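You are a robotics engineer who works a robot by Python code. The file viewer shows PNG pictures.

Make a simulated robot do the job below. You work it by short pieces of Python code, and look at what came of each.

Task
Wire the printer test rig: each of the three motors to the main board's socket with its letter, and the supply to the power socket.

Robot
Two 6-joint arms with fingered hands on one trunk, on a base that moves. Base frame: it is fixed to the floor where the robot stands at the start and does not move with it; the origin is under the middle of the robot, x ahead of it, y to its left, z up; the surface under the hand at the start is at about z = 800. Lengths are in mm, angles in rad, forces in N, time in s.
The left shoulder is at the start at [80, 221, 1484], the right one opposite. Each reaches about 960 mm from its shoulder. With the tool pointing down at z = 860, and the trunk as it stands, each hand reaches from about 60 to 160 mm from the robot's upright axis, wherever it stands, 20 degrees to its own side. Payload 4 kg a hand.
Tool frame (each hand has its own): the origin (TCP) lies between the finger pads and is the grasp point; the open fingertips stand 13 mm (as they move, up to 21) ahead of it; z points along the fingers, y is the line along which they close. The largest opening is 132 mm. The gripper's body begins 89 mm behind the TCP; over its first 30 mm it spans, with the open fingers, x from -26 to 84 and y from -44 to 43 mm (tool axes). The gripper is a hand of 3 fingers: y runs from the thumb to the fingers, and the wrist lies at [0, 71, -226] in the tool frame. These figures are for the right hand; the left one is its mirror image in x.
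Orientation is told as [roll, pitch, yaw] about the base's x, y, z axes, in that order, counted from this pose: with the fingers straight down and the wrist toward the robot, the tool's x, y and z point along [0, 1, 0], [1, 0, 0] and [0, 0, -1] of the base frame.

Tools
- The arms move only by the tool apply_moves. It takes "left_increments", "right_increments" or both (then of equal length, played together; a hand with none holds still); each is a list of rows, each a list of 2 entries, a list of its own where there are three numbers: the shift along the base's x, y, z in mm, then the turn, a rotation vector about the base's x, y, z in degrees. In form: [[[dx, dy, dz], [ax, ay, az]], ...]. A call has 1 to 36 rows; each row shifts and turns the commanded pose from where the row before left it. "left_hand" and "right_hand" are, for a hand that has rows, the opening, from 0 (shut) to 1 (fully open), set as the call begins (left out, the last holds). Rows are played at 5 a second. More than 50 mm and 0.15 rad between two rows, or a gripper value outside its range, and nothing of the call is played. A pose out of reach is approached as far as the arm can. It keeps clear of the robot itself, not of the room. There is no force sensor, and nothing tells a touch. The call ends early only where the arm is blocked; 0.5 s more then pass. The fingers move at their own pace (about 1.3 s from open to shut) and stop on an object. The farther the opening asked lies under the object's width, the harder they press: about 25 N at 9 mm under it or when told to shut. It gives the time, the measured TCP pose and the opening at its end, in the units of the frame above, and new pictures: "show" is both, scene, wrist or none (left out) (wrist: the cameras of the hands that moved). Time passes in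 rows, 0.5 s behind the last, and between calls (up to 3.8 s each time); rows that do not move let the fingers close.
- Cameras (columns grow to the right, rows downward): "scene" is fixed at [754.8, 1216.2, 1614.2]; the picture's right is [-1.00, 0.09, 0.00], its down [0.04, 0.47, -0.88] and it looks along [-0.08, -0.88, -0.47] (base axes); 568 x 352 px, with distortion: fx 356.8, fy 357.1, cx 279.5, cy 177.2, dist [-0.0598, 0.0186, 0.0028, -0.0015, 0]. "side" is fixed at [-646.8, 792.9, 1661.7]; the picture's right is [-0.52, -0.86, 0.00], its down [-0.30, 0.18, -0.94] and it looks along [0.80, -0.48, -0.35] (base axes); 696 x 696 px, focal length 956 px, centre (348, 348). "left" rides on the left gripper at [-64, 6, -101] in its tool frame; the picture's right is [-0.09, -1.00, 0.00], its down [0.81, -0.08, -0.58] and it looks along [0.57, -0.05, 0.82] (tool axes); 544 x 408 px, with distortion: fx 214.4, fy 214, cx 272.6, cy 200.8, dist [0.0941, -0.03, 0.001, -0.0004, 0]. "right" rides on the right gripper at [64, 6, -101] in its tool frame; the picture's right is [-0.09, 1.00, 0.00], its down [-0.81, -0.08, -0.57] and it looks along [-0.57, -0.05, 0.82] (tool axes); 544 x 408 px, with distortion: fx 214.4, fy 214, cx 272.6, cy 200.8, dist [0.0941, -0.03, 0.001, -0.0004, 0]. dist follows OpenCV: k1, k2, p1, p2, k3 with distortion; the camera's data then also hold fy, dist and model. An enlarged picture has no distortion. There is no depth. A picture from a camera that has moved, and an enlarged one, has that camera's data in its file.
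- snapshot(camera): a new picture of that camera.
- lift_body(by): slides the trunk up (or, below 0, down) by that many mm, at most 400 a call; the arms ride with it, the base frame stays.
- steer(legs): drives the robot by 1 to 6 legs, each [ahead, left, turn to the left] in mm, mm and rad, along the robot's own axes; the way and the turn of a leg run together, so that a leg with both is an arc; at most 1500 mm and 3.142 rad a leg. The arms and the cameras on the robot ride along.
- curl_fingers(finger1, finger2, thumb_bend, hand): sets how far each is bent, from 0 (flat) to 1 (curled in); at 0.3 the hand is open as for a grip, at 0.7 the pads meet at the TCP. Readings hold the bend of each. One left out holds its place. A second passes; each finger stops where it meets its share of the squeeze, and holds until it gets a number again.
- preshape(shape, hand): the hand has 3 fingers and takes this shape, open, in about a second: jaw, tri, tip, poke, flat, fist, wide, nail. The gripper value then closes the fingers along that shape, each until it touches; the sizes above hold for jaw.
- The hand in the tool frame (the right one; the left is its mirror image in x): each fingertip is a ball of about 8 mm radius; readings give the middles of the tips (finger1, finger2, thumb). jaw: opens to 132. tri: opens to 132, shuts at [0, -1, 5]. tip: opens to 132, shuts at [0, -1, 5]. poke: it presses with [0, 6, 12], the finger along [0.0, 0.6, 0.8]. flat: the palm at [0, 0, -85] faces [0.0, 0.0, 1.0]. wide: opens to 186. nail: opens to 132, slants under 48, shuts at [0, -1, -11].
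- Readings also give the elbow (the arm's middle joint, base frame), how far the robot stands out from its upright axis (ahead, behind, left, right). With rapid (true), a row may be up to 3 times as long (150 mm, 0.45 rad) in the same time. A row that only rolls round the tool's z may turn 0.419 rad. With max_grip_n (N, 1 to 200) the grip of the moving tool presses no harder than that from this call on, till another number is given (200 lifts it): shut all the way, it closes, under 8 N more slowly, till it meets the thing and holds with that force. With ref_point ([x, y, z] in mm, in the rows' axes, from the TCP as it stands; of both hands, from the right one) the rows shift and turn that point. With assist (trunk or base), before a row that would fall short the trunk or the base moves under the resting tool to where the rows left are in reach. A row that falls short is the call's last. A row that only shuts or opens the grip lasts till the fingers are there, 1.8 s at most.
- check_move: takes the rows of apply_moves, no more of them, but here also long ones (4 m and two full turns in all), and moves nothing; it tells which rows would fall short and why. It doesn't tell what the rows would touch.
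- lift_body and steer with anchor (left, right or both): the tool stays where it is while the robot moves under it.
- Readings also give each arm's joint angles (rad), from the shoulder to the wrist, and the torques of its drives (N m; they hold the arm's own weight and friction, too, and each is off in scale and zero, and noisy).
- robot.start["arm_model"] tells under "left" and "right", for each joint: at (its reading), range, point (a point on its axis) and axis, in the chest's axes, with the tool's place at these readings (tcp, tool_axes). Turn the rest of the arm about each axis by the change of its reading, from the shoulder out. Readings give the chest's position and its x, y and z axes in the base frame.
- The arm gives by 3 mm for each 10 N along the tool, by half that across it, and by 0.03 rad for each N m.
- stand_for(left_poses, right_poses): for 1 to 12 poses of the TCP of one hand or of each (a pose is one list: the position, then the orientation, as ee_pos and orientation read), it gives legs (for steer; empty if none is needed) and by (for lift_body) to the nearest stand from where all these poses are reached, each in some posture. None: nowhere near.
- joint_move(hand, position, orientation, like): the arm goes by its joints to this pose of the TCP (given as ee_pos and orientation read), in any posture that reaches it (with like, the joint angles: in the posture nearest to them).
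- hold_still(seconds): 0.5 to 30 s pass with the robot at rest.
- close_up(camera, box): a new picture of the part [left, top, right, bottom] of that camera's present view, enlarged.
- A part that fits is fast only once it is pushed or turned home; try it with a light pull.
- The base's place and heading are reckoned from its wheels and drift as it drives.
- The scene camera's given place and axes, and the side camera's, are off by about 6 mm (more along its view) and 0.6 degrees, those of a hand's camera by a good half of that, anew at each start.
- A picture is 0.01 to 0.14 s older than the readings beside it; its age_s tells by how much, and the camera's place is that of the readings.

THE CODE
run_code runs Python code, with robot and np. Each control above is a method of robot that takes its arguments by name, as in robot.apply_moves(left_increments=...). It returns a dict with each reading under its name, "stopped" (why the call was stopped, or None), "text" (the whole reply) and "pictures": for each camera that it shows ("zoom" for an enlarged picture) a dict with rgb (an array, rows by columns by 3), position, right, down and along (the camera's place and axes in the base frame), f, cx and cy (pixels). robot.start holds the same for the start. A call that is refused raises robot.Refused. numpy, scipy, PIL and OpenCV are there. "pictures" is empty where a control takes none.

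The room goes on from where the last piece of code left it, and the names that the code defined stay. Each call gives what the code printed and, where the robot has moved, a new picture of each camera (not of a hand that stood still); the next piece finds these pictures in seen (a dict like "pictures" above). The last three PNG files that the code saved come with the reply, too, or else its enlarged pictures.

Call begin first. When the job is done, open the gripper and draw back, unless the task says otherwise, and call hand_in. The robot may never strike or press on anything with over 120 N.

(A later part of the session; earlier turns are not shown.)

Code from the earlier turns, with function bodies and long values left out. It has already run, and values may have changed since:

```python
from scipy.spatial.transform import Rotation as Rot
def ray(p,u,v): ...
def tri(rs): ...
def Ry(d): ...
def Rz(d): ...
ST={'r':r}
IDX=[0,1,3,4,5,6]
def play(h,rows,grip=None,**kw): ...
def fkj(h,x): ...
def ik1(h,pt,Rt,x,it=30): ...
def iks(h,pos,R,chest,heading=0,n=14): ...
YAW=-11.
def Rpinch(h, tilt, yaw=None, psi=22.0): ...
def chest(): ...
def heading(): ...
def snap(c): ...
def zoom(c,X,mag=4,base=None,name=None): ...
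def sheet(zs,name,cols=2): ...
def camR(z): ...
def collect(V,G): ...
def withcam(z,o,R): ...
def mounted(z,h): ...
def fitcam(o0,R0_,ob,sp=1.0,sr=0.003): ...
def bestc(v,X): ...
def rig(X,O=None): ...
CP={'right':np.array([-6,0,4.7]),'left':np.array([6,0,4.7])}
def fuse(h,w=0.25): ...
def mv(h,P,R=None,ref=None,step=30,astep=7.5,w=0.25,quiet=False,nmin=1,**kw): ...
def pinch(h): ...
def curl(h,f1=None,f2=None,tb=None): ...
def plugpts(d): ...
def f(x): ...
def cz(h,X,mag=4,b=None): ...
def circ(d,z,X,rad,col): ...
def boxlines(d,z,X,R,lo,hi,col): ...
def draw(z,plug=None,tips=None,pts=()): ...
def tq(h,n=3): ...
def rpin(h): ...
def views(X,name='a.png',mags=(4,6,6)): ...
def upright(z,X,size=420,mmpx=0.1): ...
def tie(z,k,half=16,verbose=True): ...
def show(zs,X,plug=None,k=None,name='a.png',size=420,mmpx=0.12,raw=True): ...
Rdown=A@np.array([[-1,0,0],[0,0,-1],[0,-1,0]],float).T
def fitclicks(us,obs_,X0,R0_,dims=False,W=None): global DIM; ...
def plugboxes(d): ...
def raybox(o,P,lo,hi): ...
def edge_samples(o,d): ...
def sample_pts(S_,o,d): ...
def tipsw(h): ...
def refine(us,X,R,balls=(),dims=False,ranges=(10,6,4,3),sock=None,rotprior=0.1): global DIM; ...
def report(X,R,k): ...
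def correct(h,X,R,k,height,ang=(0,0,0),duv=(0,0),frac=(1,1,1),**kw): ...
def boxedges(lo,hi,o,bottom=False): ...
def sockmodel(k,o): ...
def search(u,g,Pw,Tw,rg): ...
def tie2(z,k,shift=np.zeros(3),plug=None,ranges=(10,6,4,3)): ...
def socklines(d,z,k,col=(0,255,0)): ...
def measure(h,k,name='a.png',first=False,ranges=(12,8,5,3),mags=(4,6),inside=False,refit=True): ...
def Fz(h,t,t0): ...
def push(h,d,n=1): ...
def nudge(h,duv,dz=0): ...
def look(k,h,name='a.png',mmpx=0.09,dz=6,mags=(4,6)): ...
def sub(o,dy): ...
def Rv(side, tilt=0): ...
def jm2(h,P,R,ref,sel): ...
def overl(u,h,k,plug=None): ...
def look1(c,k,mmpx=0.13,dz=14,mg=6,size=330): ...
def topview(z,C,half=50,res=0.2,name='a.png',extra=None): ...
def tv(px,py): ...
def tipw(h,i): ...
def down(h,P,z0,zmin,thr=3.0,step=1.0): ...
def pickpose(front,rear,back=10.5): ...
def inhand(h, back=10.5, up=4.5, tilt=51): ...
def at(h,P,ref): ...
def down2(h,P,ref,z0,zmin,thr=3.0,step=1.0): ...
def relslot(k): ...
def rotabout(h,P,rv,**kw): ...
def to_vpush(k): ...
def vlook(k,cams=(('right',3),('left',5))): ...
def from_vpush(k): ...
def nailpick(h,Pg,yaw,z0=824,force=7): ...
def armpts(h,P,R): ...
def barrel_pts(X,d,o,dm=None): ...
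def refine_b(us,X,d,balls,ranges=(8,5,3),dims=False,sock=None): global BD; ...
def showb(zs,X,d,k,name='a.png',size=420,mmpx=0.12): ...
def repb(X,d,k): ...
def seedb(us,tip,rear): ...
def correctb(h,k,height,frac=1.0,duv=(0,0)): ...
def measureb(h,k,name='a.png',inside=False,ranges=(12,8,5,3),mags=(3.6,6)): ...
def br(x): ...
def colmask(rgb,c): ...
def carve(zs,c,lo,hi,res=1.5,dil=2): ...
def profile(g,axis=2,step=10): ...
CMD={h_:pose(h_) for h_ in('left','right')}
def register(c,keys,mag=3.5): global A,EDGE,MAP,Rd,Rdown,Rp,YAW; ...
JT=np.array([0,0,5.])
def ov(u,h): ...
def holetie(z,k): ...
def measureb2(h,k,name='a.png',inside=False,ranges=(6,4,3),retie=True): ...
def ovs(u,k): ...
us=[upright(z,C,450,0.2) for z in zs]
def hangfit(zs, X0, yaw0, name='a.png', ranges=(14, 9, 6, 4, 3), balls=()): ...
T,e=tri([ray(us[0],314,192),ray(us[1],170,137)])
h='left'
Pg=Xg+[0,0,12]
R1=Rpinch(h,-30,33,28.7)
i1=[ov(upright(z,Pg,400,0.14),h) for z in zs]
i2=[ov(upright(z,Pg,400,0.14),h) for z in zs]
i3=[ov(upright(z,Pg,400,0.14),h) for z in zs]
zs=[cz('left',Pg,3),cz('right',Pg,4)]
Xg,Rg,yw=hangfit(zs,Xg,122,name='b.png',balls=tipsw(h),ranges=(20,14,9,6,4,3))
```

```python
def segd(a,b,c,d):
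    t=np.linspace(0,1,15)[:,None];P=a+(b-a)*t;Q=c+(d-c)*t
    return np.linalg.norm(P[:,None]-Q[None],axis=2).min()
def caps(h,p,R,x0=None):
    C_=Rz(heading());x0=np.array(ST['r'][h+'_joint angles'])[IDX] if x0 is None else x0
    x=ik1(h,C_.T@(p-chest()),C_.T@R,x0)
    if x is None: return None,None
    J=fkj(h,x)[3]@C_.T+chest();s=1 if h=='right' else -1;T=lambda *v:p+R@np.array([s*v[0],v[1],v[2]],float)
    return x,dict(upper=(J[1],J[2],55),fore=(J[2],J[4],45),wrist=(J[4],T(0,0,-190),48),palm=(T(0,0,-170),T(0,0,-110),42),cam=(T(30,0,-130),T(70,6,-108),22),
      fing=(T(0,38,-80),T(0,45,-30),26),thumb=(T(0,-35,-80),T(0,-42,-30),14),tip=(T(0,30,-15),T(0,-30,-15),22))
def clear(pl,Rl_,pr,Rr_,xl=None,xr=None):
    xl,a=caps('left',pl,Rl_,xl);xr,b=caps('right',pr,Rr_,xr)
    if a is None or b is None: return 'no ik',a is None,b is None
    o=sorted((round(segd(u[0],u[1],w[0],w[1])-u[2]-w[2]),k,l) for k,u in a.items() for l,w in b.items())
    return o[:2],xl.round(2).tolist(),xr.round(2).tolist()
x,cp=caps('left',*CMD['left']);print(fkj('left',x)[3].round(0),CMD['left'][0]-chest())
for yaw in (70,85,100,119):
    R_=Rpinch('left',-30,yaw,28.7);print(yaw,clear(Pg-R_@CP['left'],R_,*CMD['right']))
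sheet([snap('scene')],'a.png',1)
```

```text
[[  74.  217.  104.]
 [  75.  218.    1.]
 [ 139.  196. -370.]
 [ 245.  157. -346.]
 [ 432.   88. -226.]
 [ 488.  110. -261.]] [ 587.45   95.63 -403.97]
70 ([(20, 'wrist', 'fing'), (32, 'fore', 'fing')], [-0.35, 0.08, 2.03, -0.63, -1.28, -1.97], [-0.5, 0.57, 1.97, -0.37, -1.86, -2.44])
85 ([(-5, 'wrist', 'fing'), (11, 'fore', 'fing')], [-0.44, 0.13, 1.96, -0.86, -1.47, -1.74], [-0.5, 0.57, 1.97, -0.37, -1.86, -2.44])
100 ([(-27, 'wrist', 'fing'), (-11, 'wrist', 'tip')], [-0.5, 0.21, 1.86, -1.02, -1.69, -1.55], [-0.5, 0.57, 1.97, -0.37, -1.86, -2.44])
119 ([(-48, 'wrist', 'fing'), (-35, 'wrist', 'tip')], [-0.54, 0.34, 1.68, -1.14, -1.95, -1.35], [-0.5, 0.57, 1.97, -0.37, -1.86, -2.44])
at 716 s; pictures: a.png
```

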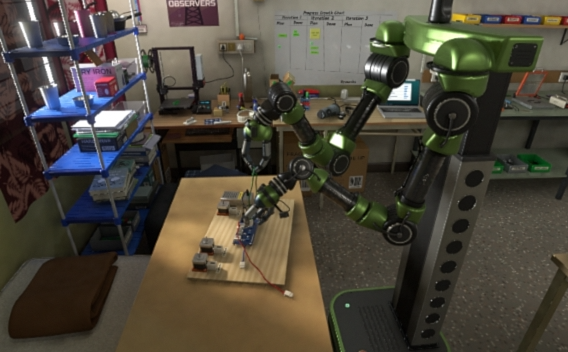

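```python
Pg=Xg-Rg[:,1]*12
w=Rz(70)@[1,0,0];nf=Rz(70)@[0,-1,0]
curl(h,None,0.61,0.63)
mv(h,Pg+nf*4,quiet=True)
curl(h,None,None,0.66);curl(h,None,None,0.68)
i1=[ov(upright(z,Pg,400,0.14),h) for z in [cz('left',Pg,3),cz('right',Pg,4)]]
curl(h,None,0.655,None)
mv(h,Pg,step=1.5,quiet=True)
i2=[ov(upright(z,Pg,400,0.14),h) for z in [cz('left',Pg,3),cz('right',Pg,4)]]
curl(h,None,0.675,None)
i3=[ov(upright(z,Pg,400,0.14),h) for z in [cz('left',Pg,3),cz('right',Pg,4)]]
sheet([i1[0],i2[0],i3[0],i1[1],i2[1],i3[1]],'a.png',3)
```

```text
left tips [[-11.7, 33.7, 4.9], [11.8, 22.9, 5.5], [-0.1, -21.1, 3.8]] [0.55, 0.61, 0.63]
left tips [[-11.7, 33.7, 4.9], [11.8, 22.9, 5.5], [-0.2, -16.3, 3.2]] [0.55, 0.61, 0.66]
left tips [[-11.7, 33.7, 4.9], [11.8, 22.9, 5.5], [-0.2, -13.1, 4.2]] [0.55, 0.61, 0.68]
left tips [[-11.7, 33.7, 4.9], [12.3, 16.6, 4.6], [-0.2, -13.1, 4.2]] [0.55, 0.65, 0.68]
left tips [[-11.7, 33.7, 4.9], [12.6, 12.2, 4.9], [-0.2, -13.1, 4.2]] [0.55, 0.67, 0.68]
at 723 s; pictures: scene, left, side, a.png
```

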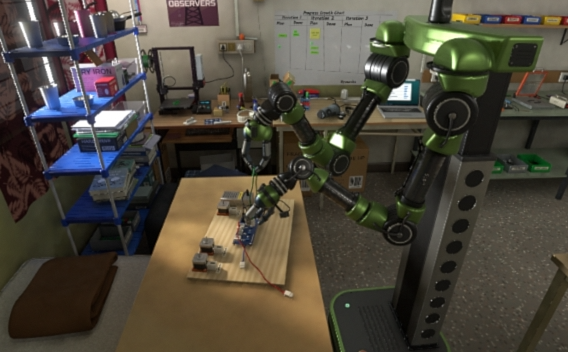

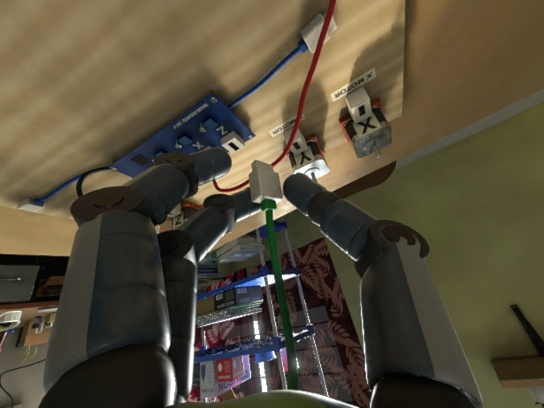

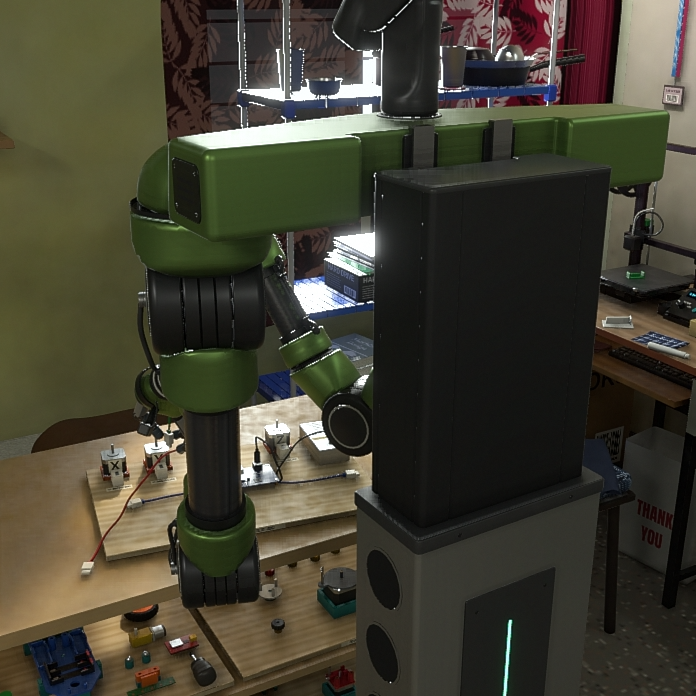

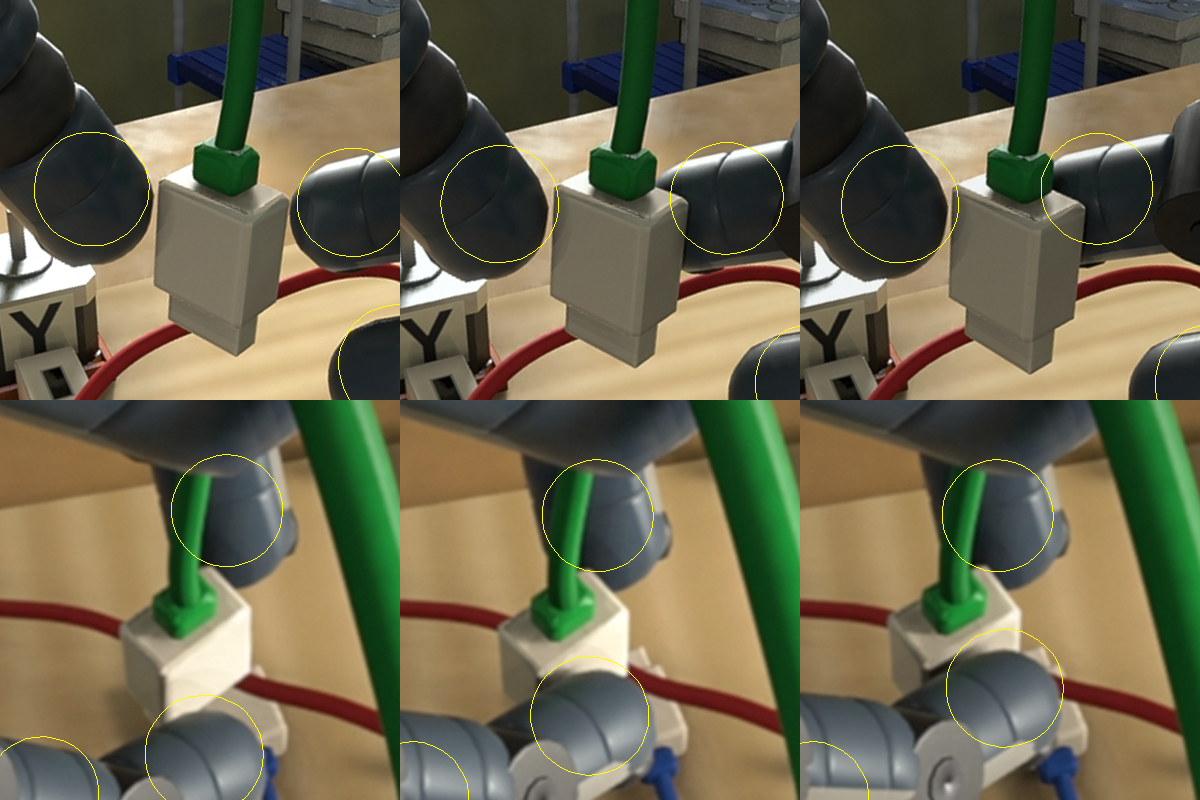

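```python
curl(h,None,0.61,0.62);robot.hold_still(seconds=3)
zs=[cz('left',Pg,3),cz('right',Pg,4)]
Xg,Rg,yw=hangfit(zs,Xg,119,name='a.png',balls=tipsw(h),ranges=(20,14,9,6,4,3))
for t in (45,55,65):
  for yaw in (90,105,119):
    R_=Rpinch('left',-t,yaw,28.7);print(t,yaw,clear(Pg-R_@CP['left'],R_,*CMD['right'])[:2],(Pg+R_@([-70,6,-112])).round())
```

```text
left tips [[-11.7, 33.7, 4.9], [12.4, 22.7, 5.8], [0.5, -22.3, 4.3]] [0.55, 0.61, 0.62]
edges [141, 87] median res px 0.39 
X [762.12 288.29 935.8 ] normal yaw 109.5 axis [ 0.01  0.1  -1.  ]
45 90 ([(31, 'wrist', 'fing'), (37, 'palm', 'fing')], [-0.52, 0.02, 1.96, -1.09, -1.36, -1.39]) [636. 313. 983.]
45 105 ([(12, 'wrist', 'fing'), (19, 'palm', 'fing')], [-0.59, 0.13, 1.83, -1.23, -1.63, -1.25]) [633. 280. 983.]
45 119 ([(0, 'wrist', 'fing'), (8, 'wrist', 'tip')], [-0.62, 0.25, 1.67, -1.32, -1.86, -1.14]) [638. 249. 983.]
55 90 ([(55, 'wrist', 'fore'), (58, 'fore', 'fore')], [-0.55, -0.05, 1.93, -1.25, -1.25, -1.16]) [632. 313. 961.]
55 105 ([(31, 'wrist', 'fore'), (34, 'fore', 'fore')], [-0.63, 0.08, 1.79, -1.37, -1.57, -1.06]) [629. 279. 961.]
55 119 ([(29, 'fore', 'fore'), (33, 'wrist', 'fing')], [-0.66, 0.21, 1.62, -1.44, -1.82, -0.98]) [635. 247. 961.]
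65 90 ([(71, 'wrist', 'upper'), (72, 'wrist', 'fore')], [-0.57, -0.09, 1.87, -1.44, -1.19, -0.89]) [632. 313. 939.]
65 105 ([(44, 'fore', 'upper'), (44, 'wrist', 'upper')], [-0.66, 0.04, 1.72, -1.51, -1.53, -0.85]) [629. 279. 939.]
65 119 ([(34, 'fore', 'upper'), (40, 'fore', 'fore')], [-0.69, 0.19, 1.54, -1.56, -1.81, -0.81]) [635. 247. 939.]
at 727 s; pictures: scene, left, side, a.png
```

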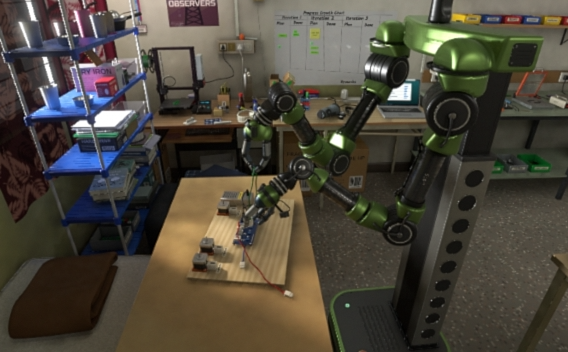

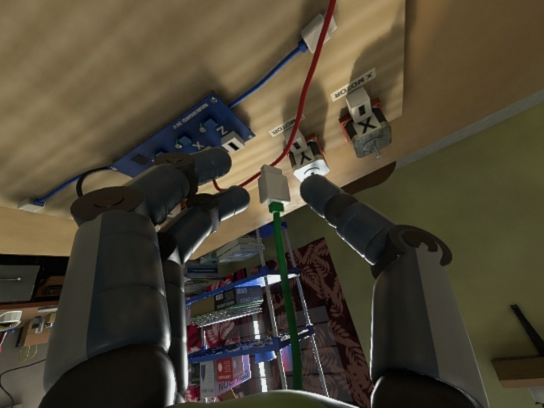

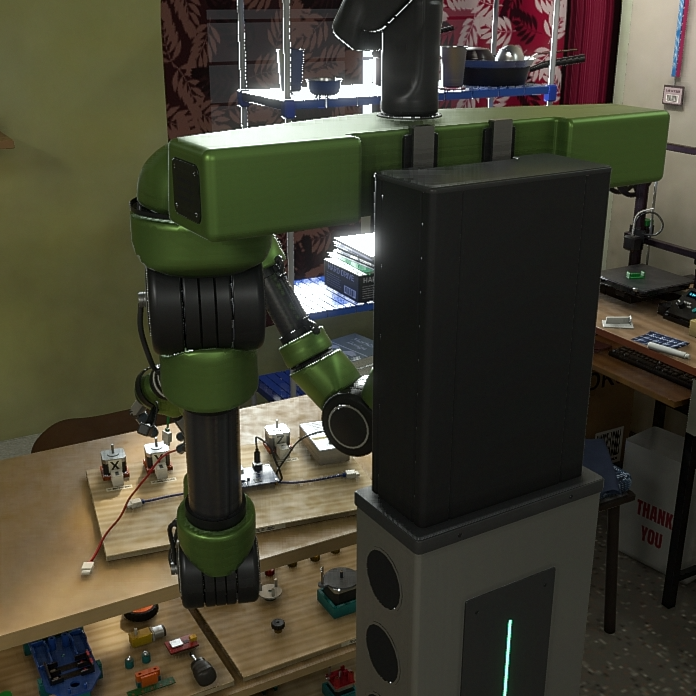

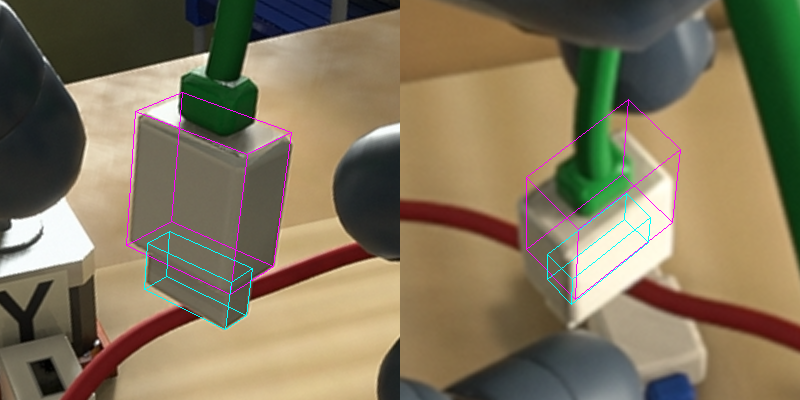

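```python
u1=upright(zs[1],Xg,500,0.11);zr=withcam(zs[1],zs[1]['position']-u1['down']*2.8,camR(zs[1]))
Xg,Rg,yw=hangfit([zs[0],zr],Xg,110,name='b.png',balls=tipsw(h),ranges=(20,14,9,6,4,3))
Pg=Xg-Rg[:,1]*12.0
dR=Rot.from_rotvec(np.cross([0,0,-1.],Rg[:,1])).as_matrix()
mv(h,Pg,dR@Rpinch(h,-50,70,28.7),astep=4,quiet=True)
mv(h,Pg,dR@Rpinch(h,-50,97,28.7),astep=4)
def two(P,size=400): return [ov(upright(z,P,size,0.14),h) for z in [cz(h,P,3),cz('right' if h=='left' else 'left',P,4)]]
i1=two(Pg)
curl(h,None,0.65,0.66);curl(h,None,0.672,0.68)
i2=two(Pg)
sheet([i1[0],i2[0],i1[1],i2[1]],'a.png',2)
```

```text
edges [136, 116] median res px 0.35 
X [761.71 288.24 936.14] normal yaw 106.8 axis [ 0.04  0.09 -1.  ]
left pinch [761.04 287.43 948.13] read-cmd [-0.67  1.03  0.15] q [-0.607, 0.023, 0.0, 1.864, -1.351, -1.429, -1.18]
left tips [[-11.7, 33.7, 4.9], [11.9, 15.8, 5.6], [0.2, -16.3, 4.6]] [0.55, 0.65, 0.66]
left tips [[-11.7, 33.7, 4.9], [12.7, 12.7, 5.2], [0.2, -12.9, 3.4]] [0.55, 0.67, 0.68]
at 732 s; pictures: scene, left, side, b.png, a.png
```

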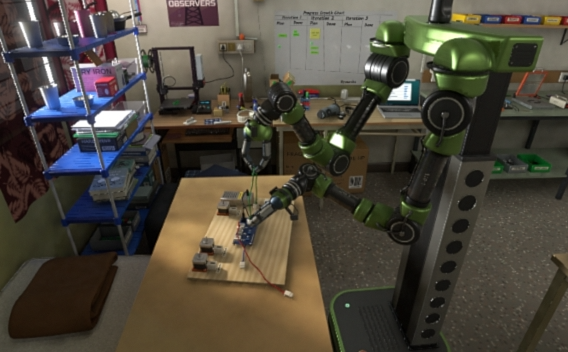

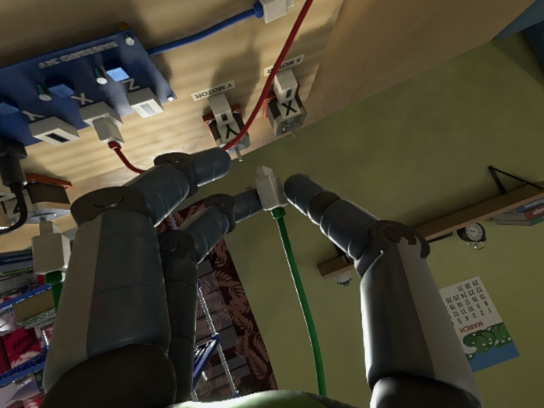

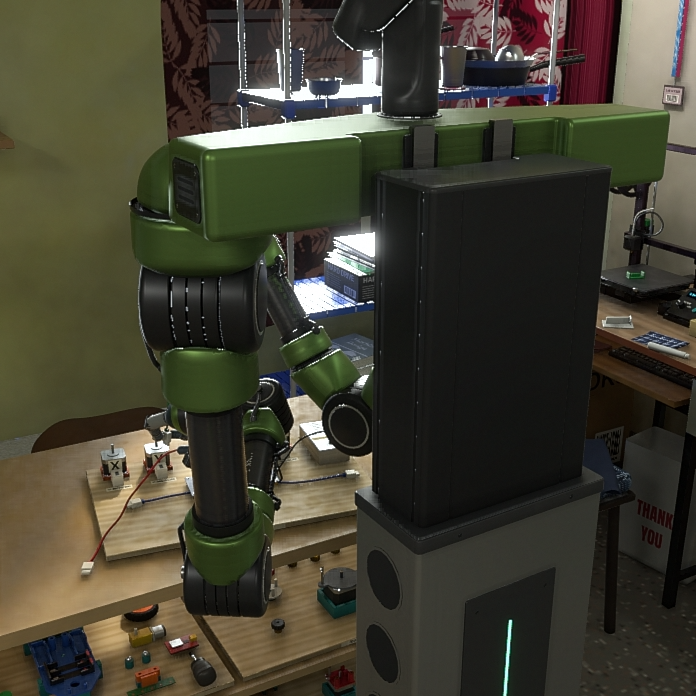

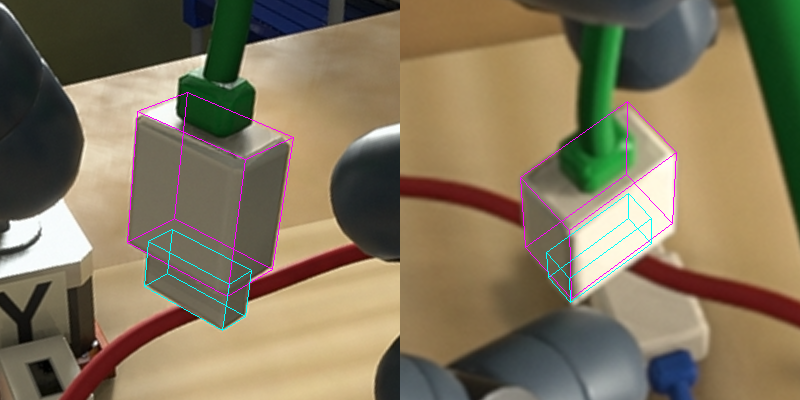

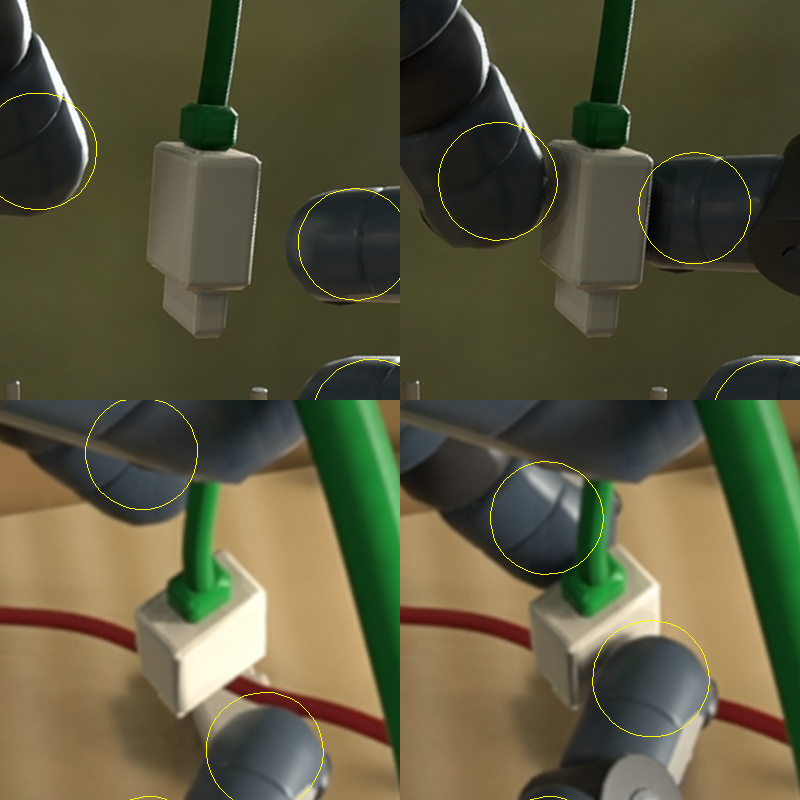

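```python
curl(h,None,0.68,0.686)
dR2=Rot.from_rotvec(0.4*np.cross([0,0,-1.],Rg[:,1])).as_matrix()
mv(h,Pg,dR2@Rpinch(h,-50,72,30),astep=3,quiet=True)
i1=two(Pg)
mv(h,Pg,dR2@Rpinch(h,-30,68,30),astep=3)
i2=two(Pg)
sheet([i1[0],i2[0],i1[1],i2[1]],'a.png',2)
```

```text
left tips [[-11.7, 33.7, 4.9], [11.7, 10.7, 5.8], [0.2, -12.9, 3.4]] [0.55, 0.68, 0.68]
left pinch [761.06 286.9  947.82] read-cmd [-0.55 -1.06 -1.05] q [-0.36, 0.059, 0.0, 2.053, -0.639, -1.232, -2.028]
at 737 s; pictures: scene, left, side, a.png
```

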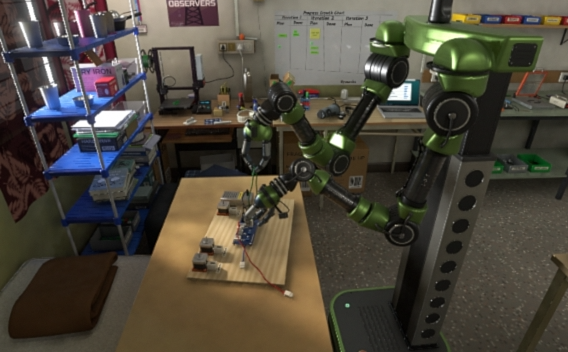

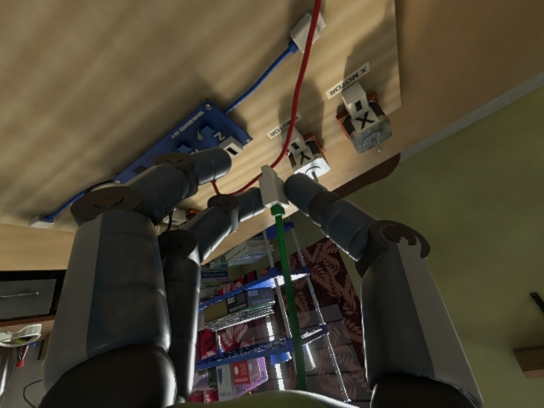

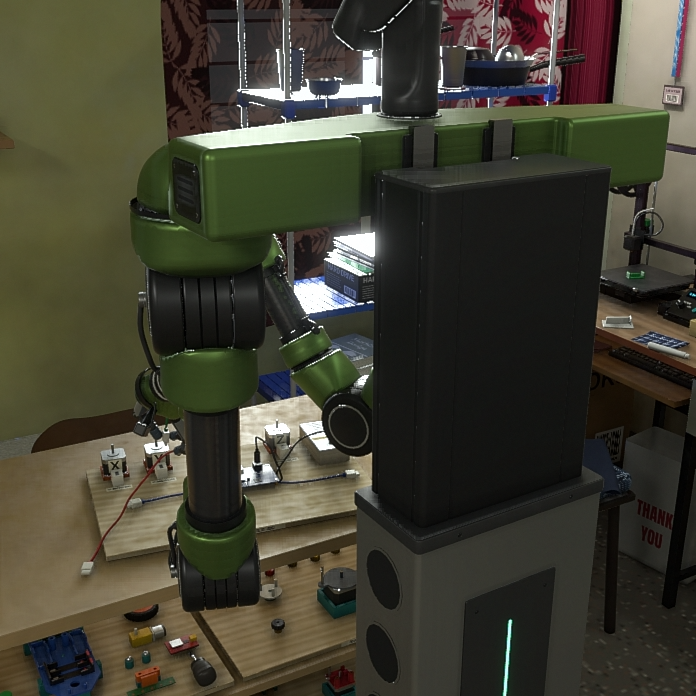

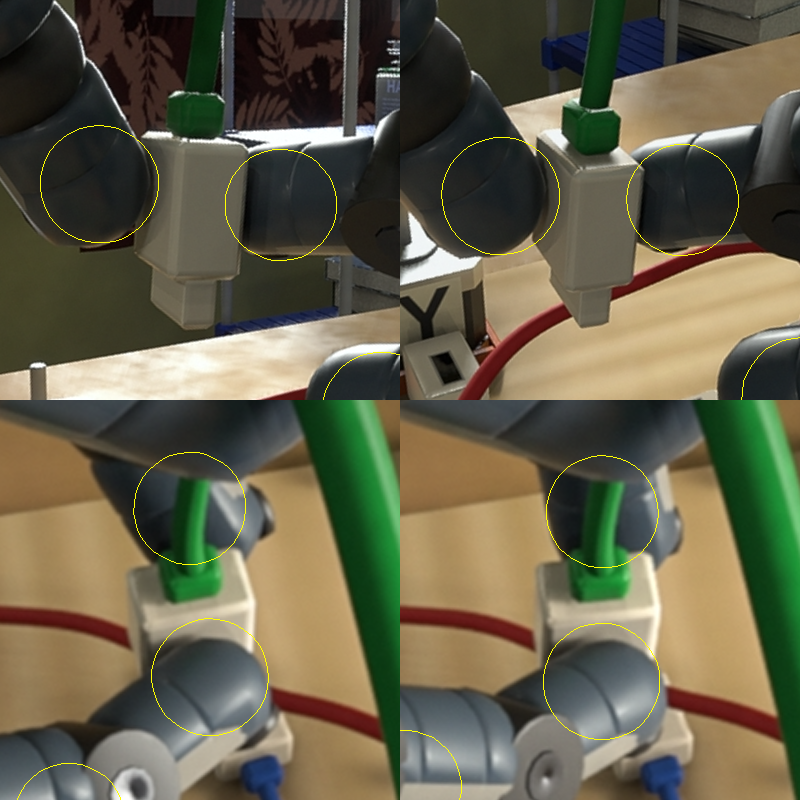

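```python
mv(h,pinch(h)+[0,0,1.0]-nf*0.5,quiet=True,w=0)
curl(h,None,0.70,0.70)
i1=two(Pg)
curl(h,None,0.738,0.738)
i2=two(Pg)
sheet([i1[0],i2[0],i1[1],i2[1]],'a.png',2)
```

```text
left tips [[-11.7, 33.7, 4.9], [11.9, 9.2, 6.5], [0.1, -10.3, 3.6]] [0.55, 0.69, 0.69]
left tips [[-11.7, 33.7, 4.9], [12.1, 11.6, 4.4], [0.0, -7.7, 3.7]] [0.55, 0.68, 0.71]
at 740 s; pictures: scene, left, side, a.png
```

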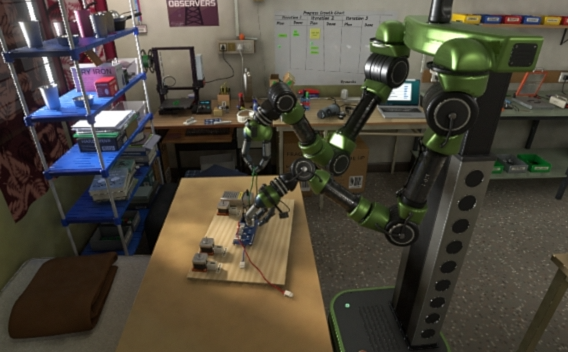

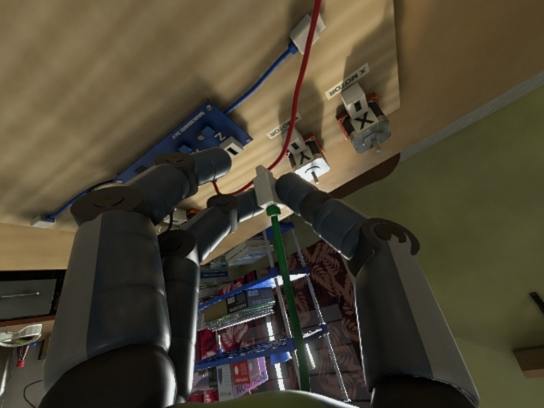

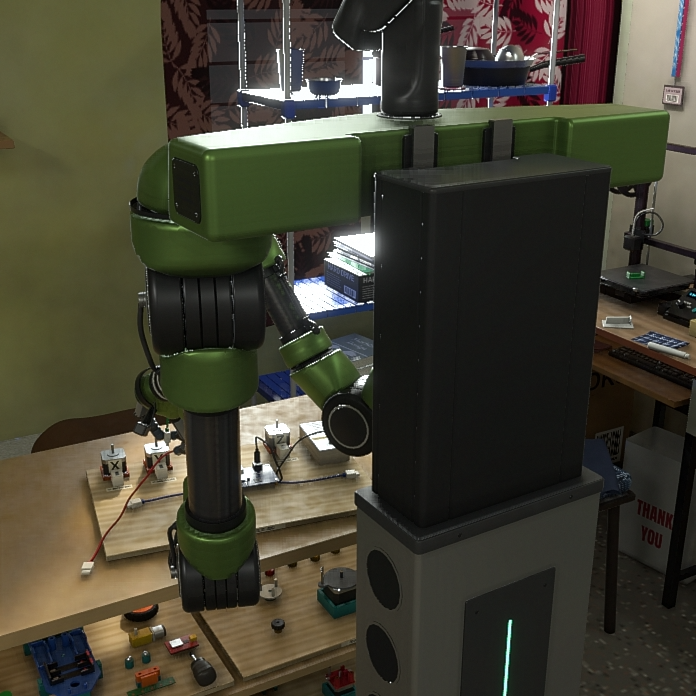

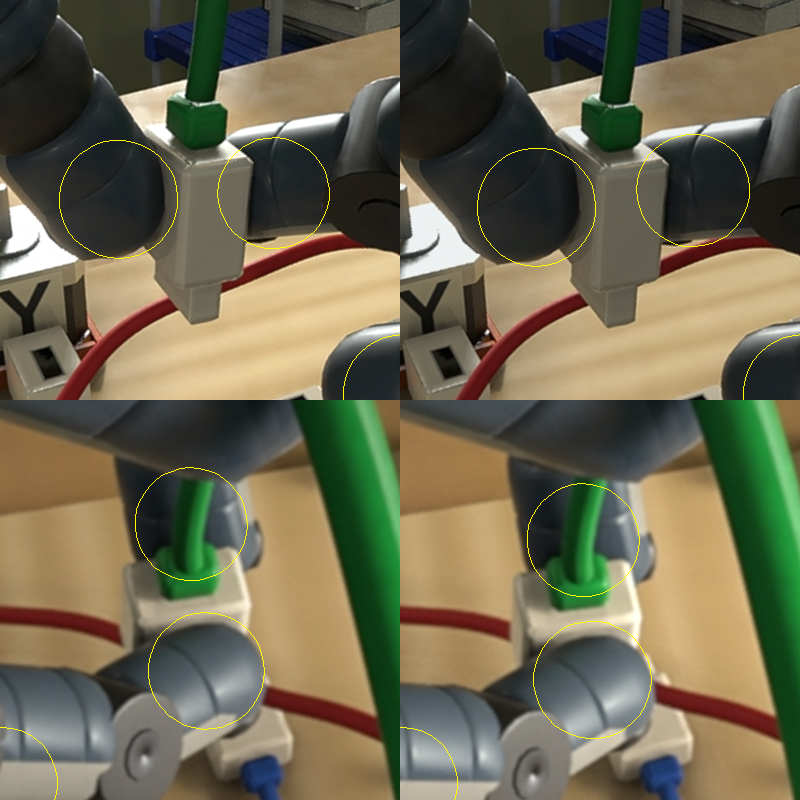

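```python
zs=[cz('left',Pg,3),cz('right',Pg,4)];u1=upright(zs[1],Xg,500,0.11);zr=withcam(zs[1],zs[1]['position']-u1['down']*2.8,camR(zs[1]))
Xg,Rg,yw=hangfit([zs[0],zr],pinch(h)-[0,0,12],70,name='b.png',balls=tipsw(h),ranges=(20,14,9,6,4,3))
HELD={'left':(CMD[h][1].T@(Xg-CMD[h][0]),CMD[h][1].T@Rg)}
Rl=Rpinch(h,-30,60,30)
for P in ([755,335,1020],[745,350,1100],[730,330,1170],[725,310,1200]):
    c=clear(np.array(P)-Rl@CP[h],Rl,*CMD['right']);print(P,c,np.linalg.norm(np.array(P)+[0,0,12]-[735,220,1112]).round())
```

```text
edges [122, 80] median res px 0.27 
X [757.87 288.75 940.1 ] normal yaw 76.9 axis [-0.03  0.09 -1.  ]
[755, 335, 1020] ([(73, 'fing', 'fing'), (74, 'fing', 'tip')], [-0.15, 0.12, 2.22, -0.29, -1.33, -2.38], [-0.5, 0.57, 1.97, -0.37, -1.86, -2.44]) 142.0
[745, 350, 1100] ([(62, 'fing', 'fing'), (67, 'fing', 'tip')], [-0.11, 0.27, 2.34, -0.25, -1.58, -2.47], [-0.5, 0.57, 1.97, -0.37, -1.86, -2.44]) 130.0
[730, 330, 1170] ([(52, 'fing', 'fing'), (57, 'tip', 'fing')], [-0.17, 0.44, 2.4, -0.31, -1.82, -2.51], [-0.5, 0.57, 1.97, -0.37, -1.86, -2.44]) 130.0
[725, 310, 1200] ([(43, 'fing', 'fing'), (46, 'tip', 'fing')], [-0.23, 0.53, 2.4, -0.38, -1.91, -2.53], [-0.5, 0.57, 1.97, -0.37, -1.86, -2.44]) 135.0
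at 740 s; pictures: b.png
```

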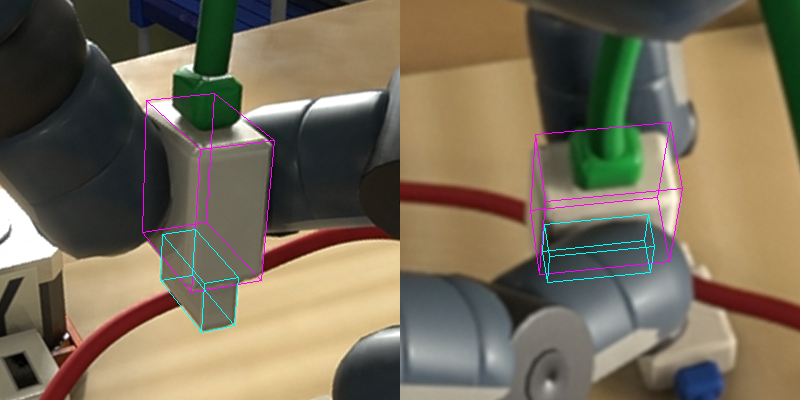

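```python
for P in ([755,335,1020],[745,350,1100],[730,335,1170],[725,320,1205]):
    mv(h,P,Rl,step=10,quiet=True)
a1=zoom('scene',[730,260,1080],3);a2=cz('left',pinch(h),2)
play('right',[[[0,0,0],[0,0,0]]]*3,grip=0.35,max_grip_n=200)
mv('right',[735,150,1120],ref=JT,step=12,quiet=True)
robot.hold_still(seconds=3)
sheet([a1,a2,zoom('scene',[730,260,1030],3),cz('left',pinch(h),2)],'a.png',2)
```

```text
at 758 s; pictures: scene, right, left, side, a.png
```

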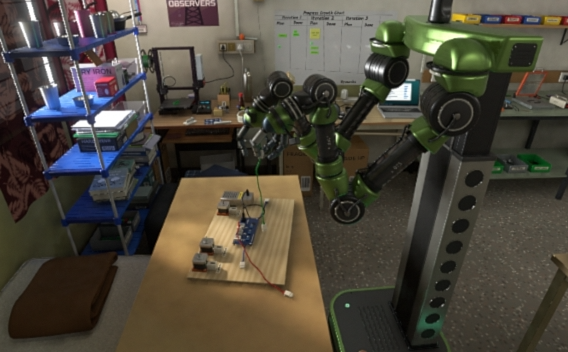

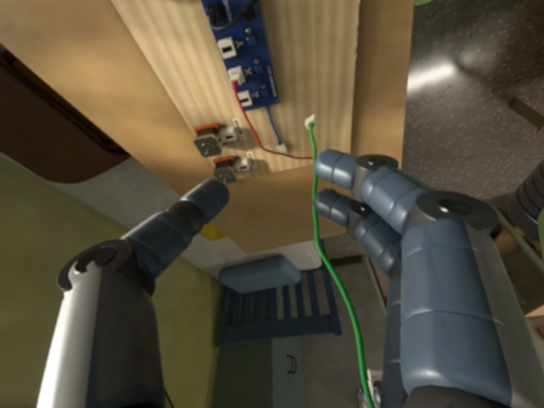

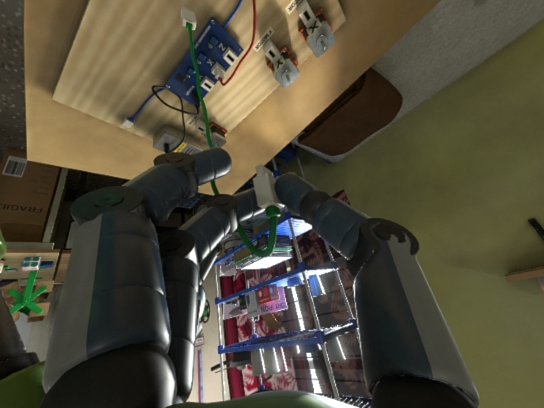

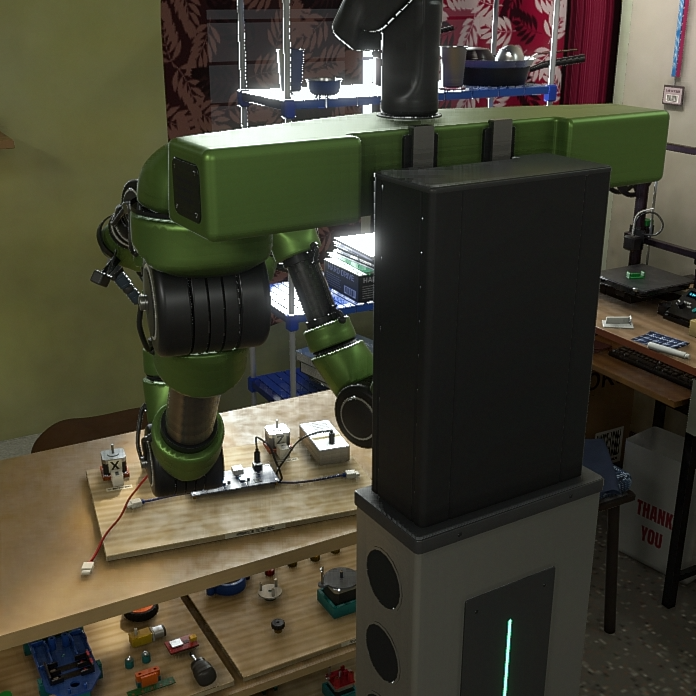

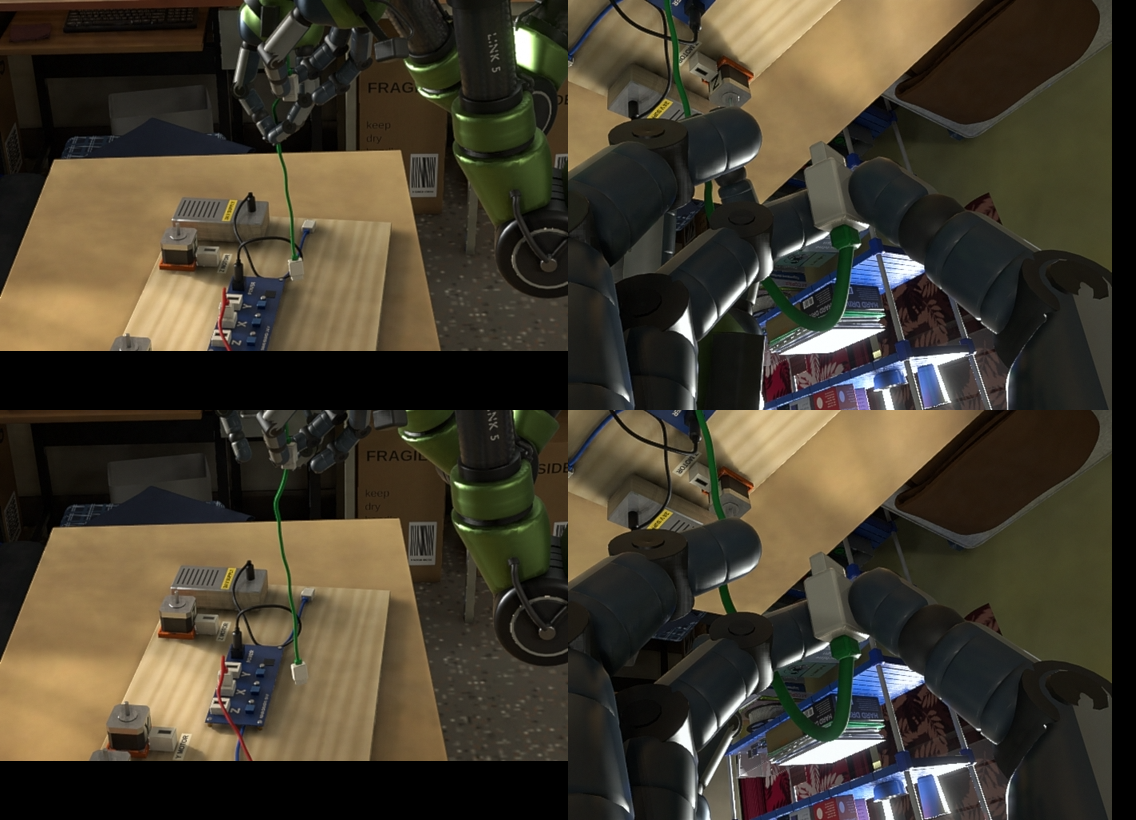

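```python
h='right'
curl(h,0.5,0.58,0.58)
mv(h,[720,90,1080],Rpinch(h,-25,-35,22),step=20,quiet=True)
mv(h,[690,150,960],Rpinch(h,-35,-35,22),step=20)
robot.hold_still(seconds=3)
b=snap('right');bl=snap('left')
C,e=tri([ray(seen['right'],310,122),ray(seen['left'],188,17)]);print(C,e)
zs=[cz('right',C,3),cz('left',C,5),zoom('scene',C,6)]
us=[upright(z,C,420,0.16) for z in zs];sheet(us,'a.png',3)
```

```text
right tips [[11.9, 40.3, 5.1], [-12.1, 30.3, 4.8], [0.2, -30.7, 4.2]] [0.5, 0.57, 0.57]
right pinch [689.88 149.46 960.03] read-cmd [-0.48 -2.17  0.14] q [-0.276, -0.089, 0.0, 2.236, -0.065, -1.087, -2.428]
[715.39 258.09 899.01] [1.24, 1.24]
at 766 s; pictures: scene, right, side, a.png
```

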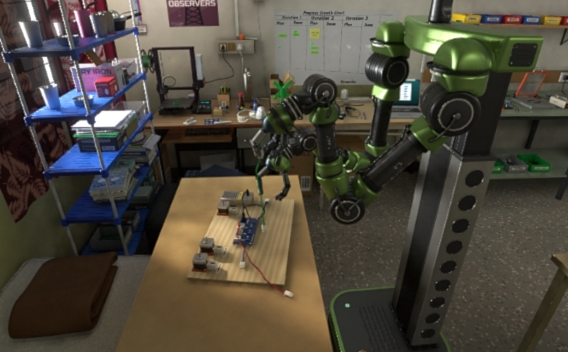

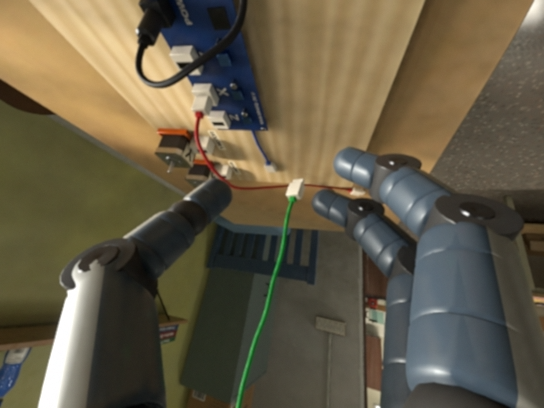

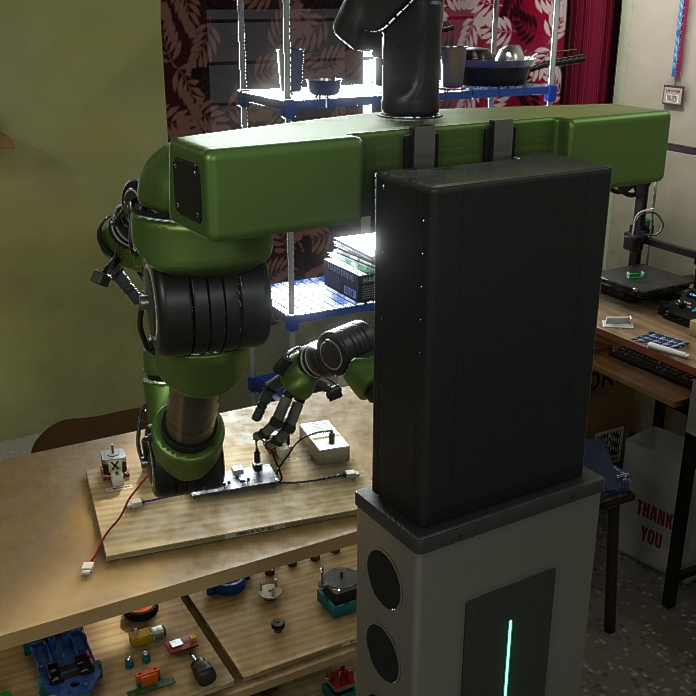

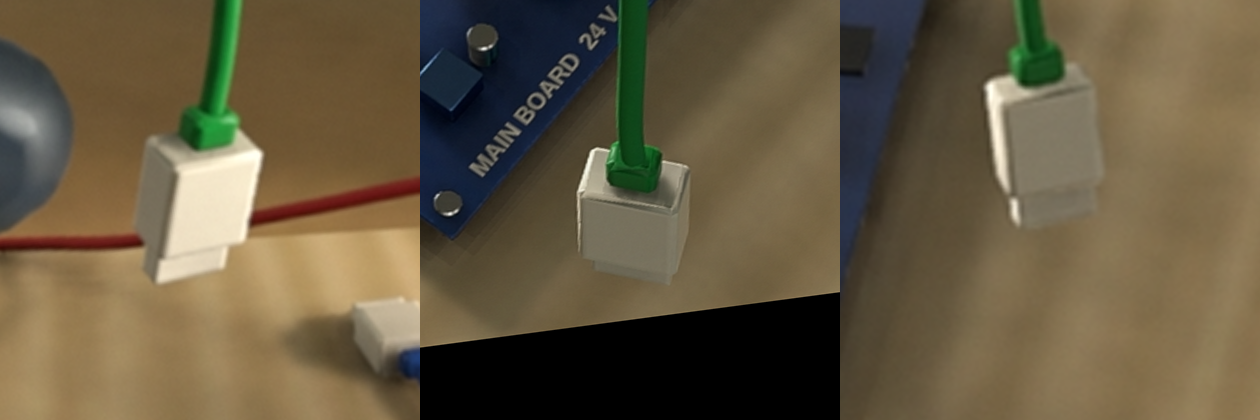

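```python
T,e=tri([ray(us[0],209,128),ray(us[1],215,168)]);print(T,e)
X2,R2,yw2=hangfit(zs[:2],T+[-3,-1,-21],112,ranges=(20,14,9,6,4,3))
off=X2-pinch('left');print(off)
for yl in (30,35,40,45,50,115,125):
  for x,y in ((725,320),(680,280),(640,260),(640,220),(680,240)):
    Rl_=Rpinch('left',-30,yl,30);P=np.array([x,y,1215.]);Xp=P+Rz(yl-60)@off+[0,0,11];yr=yw2-90+yl-60
    if yr>50: yr-=180
    Rr_=Rpinch('right',-35,yr,22);xr=np.array(ST['r']['right_joint angles'])[IDX]
    if yr<-60: xr[5]=-1
    c=clear(P-Rl_@CP['left'],Rl_,Xp-Rr_@CP['right'],Rr_,None,xr)
    if c[0]!='no ik': print(yl,x,y,Xp.round(),round(yr),c)
```

```text
[714.94 257.05 913.54] [0.0, 0.0]
edges [109, 38] median res px 0.47 
X [710.8  250.86 892.86] normal yaw 107.7 axis [-0.08 -0.27 -0.96]
[ -14.54  -69.41 -312.25]
30 725 320 [678. 267. 914.] -12 ([(168, 'tip', 'wrist'), (172, 'fing', 'wrist')], [0.04, 0.6, 2.32, 0.34, -1.89, -2.7], [-0.44, 0.02, 1.97, 0.18, -0.94, -2.68])
30 680 280 [633. 227. 914.] -12 ([(168, 'tip', 'wrist'), (172, 'fing', 'wrist')], [-0.09, 0.56, 2.46, 0.24, -1.98, -2.65], [-0.38, -0.13, 2.12, 0.24, -0.96, -2.74])
30 680 240 [633. 187. 914.] -12 ([(168, 'tip', 'wrist'), (172, 'fing', 'wrist')], [-0.22, 0.57, 2.44, 0.12, -1.96, -2.63], [-0.26, -0.17, 2.16, 0.36, -0.99, -2.87])
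35 725 320 [682. 263. 914.] -7 ([(168, 'tip', 'wrist'), (172, 'fing', 'wrist')], [0.0, 0.59, 2.35, 0.24, -1.9, -2.67], [-0.39, 0.05, 1.93, 0.32, -0.97, -2.83])
35 680 280 [637. 223. 914.] -7 ([(168, 'tip', 'wrist'), (172, 'fing', 'wrist')], [-0.13, 0.56, 2.48, 0.12, -2.0, -2.63], [-0.33, -0.1, 2.09, 0.38, -1.0, -2.88])
35 680 240 [637. 183. 914.] -7 ([(168, 'tip', 'wrist'), (172, 'fing', 'wrist')], [-0.26, 0.56, 2.46, -0.0, -1.98, -2.61], [-0.21, -0.13, 2.12, 0.49, -1.05, -3.0])
40 725 320 [688. 260. 914.] -2 ([(168, 'tip', 'wrist'), (172, 'fing', 'wrist')], [-0.03, 0.58, 2.37, 0.13, -1.92, -2.64], [-0.35, 0.08, 1.89, 0.45, -1.01, -2.96])
at 766 s; pictures: a.png
```

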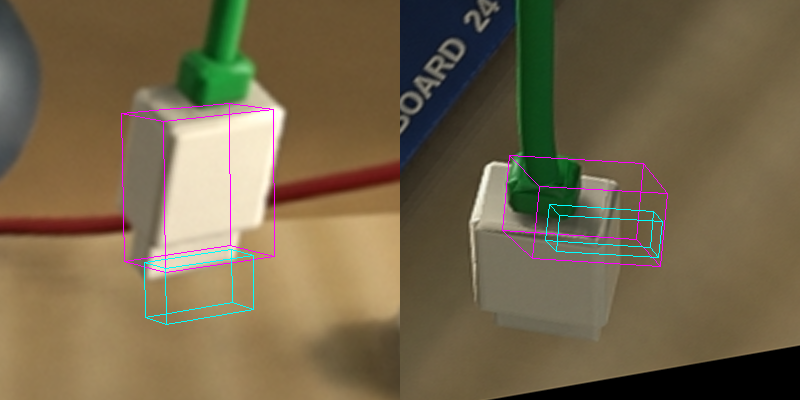

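```python
mv('left',[745,315,1220],Rpinch('left',-30,25,30),step=6,astep=2)
mv(h,[680,170,935],Rpinch(h,-35,-22,22),step=20)
robot.hold_still(seconds=5)
C=np.array([700,275,915.])
zs=[cz('right',C,2.5),cz('left',C,5),zoom('scene',C,6)]
us=[upright(z,C,480,0.18) for z in zs];sheet(us,'a.png',3)
```

```text
left pinch [ 744.83  315.21 1219.89] read-cmd [-0.72  0.82 -0.47] q [0.037, 0.649, 0.0, 2.239, 0.415, -1.868, -2.731]
right pinch [679.8  170.02 935.2 ] read-cmd [-0.77  0.07  0.74] q [-0.234, -0.091, 0.0, 2.155, 0.215, -1.019, -2.697]
at 776 s; pictures: scene, right, left, side, a.png
```

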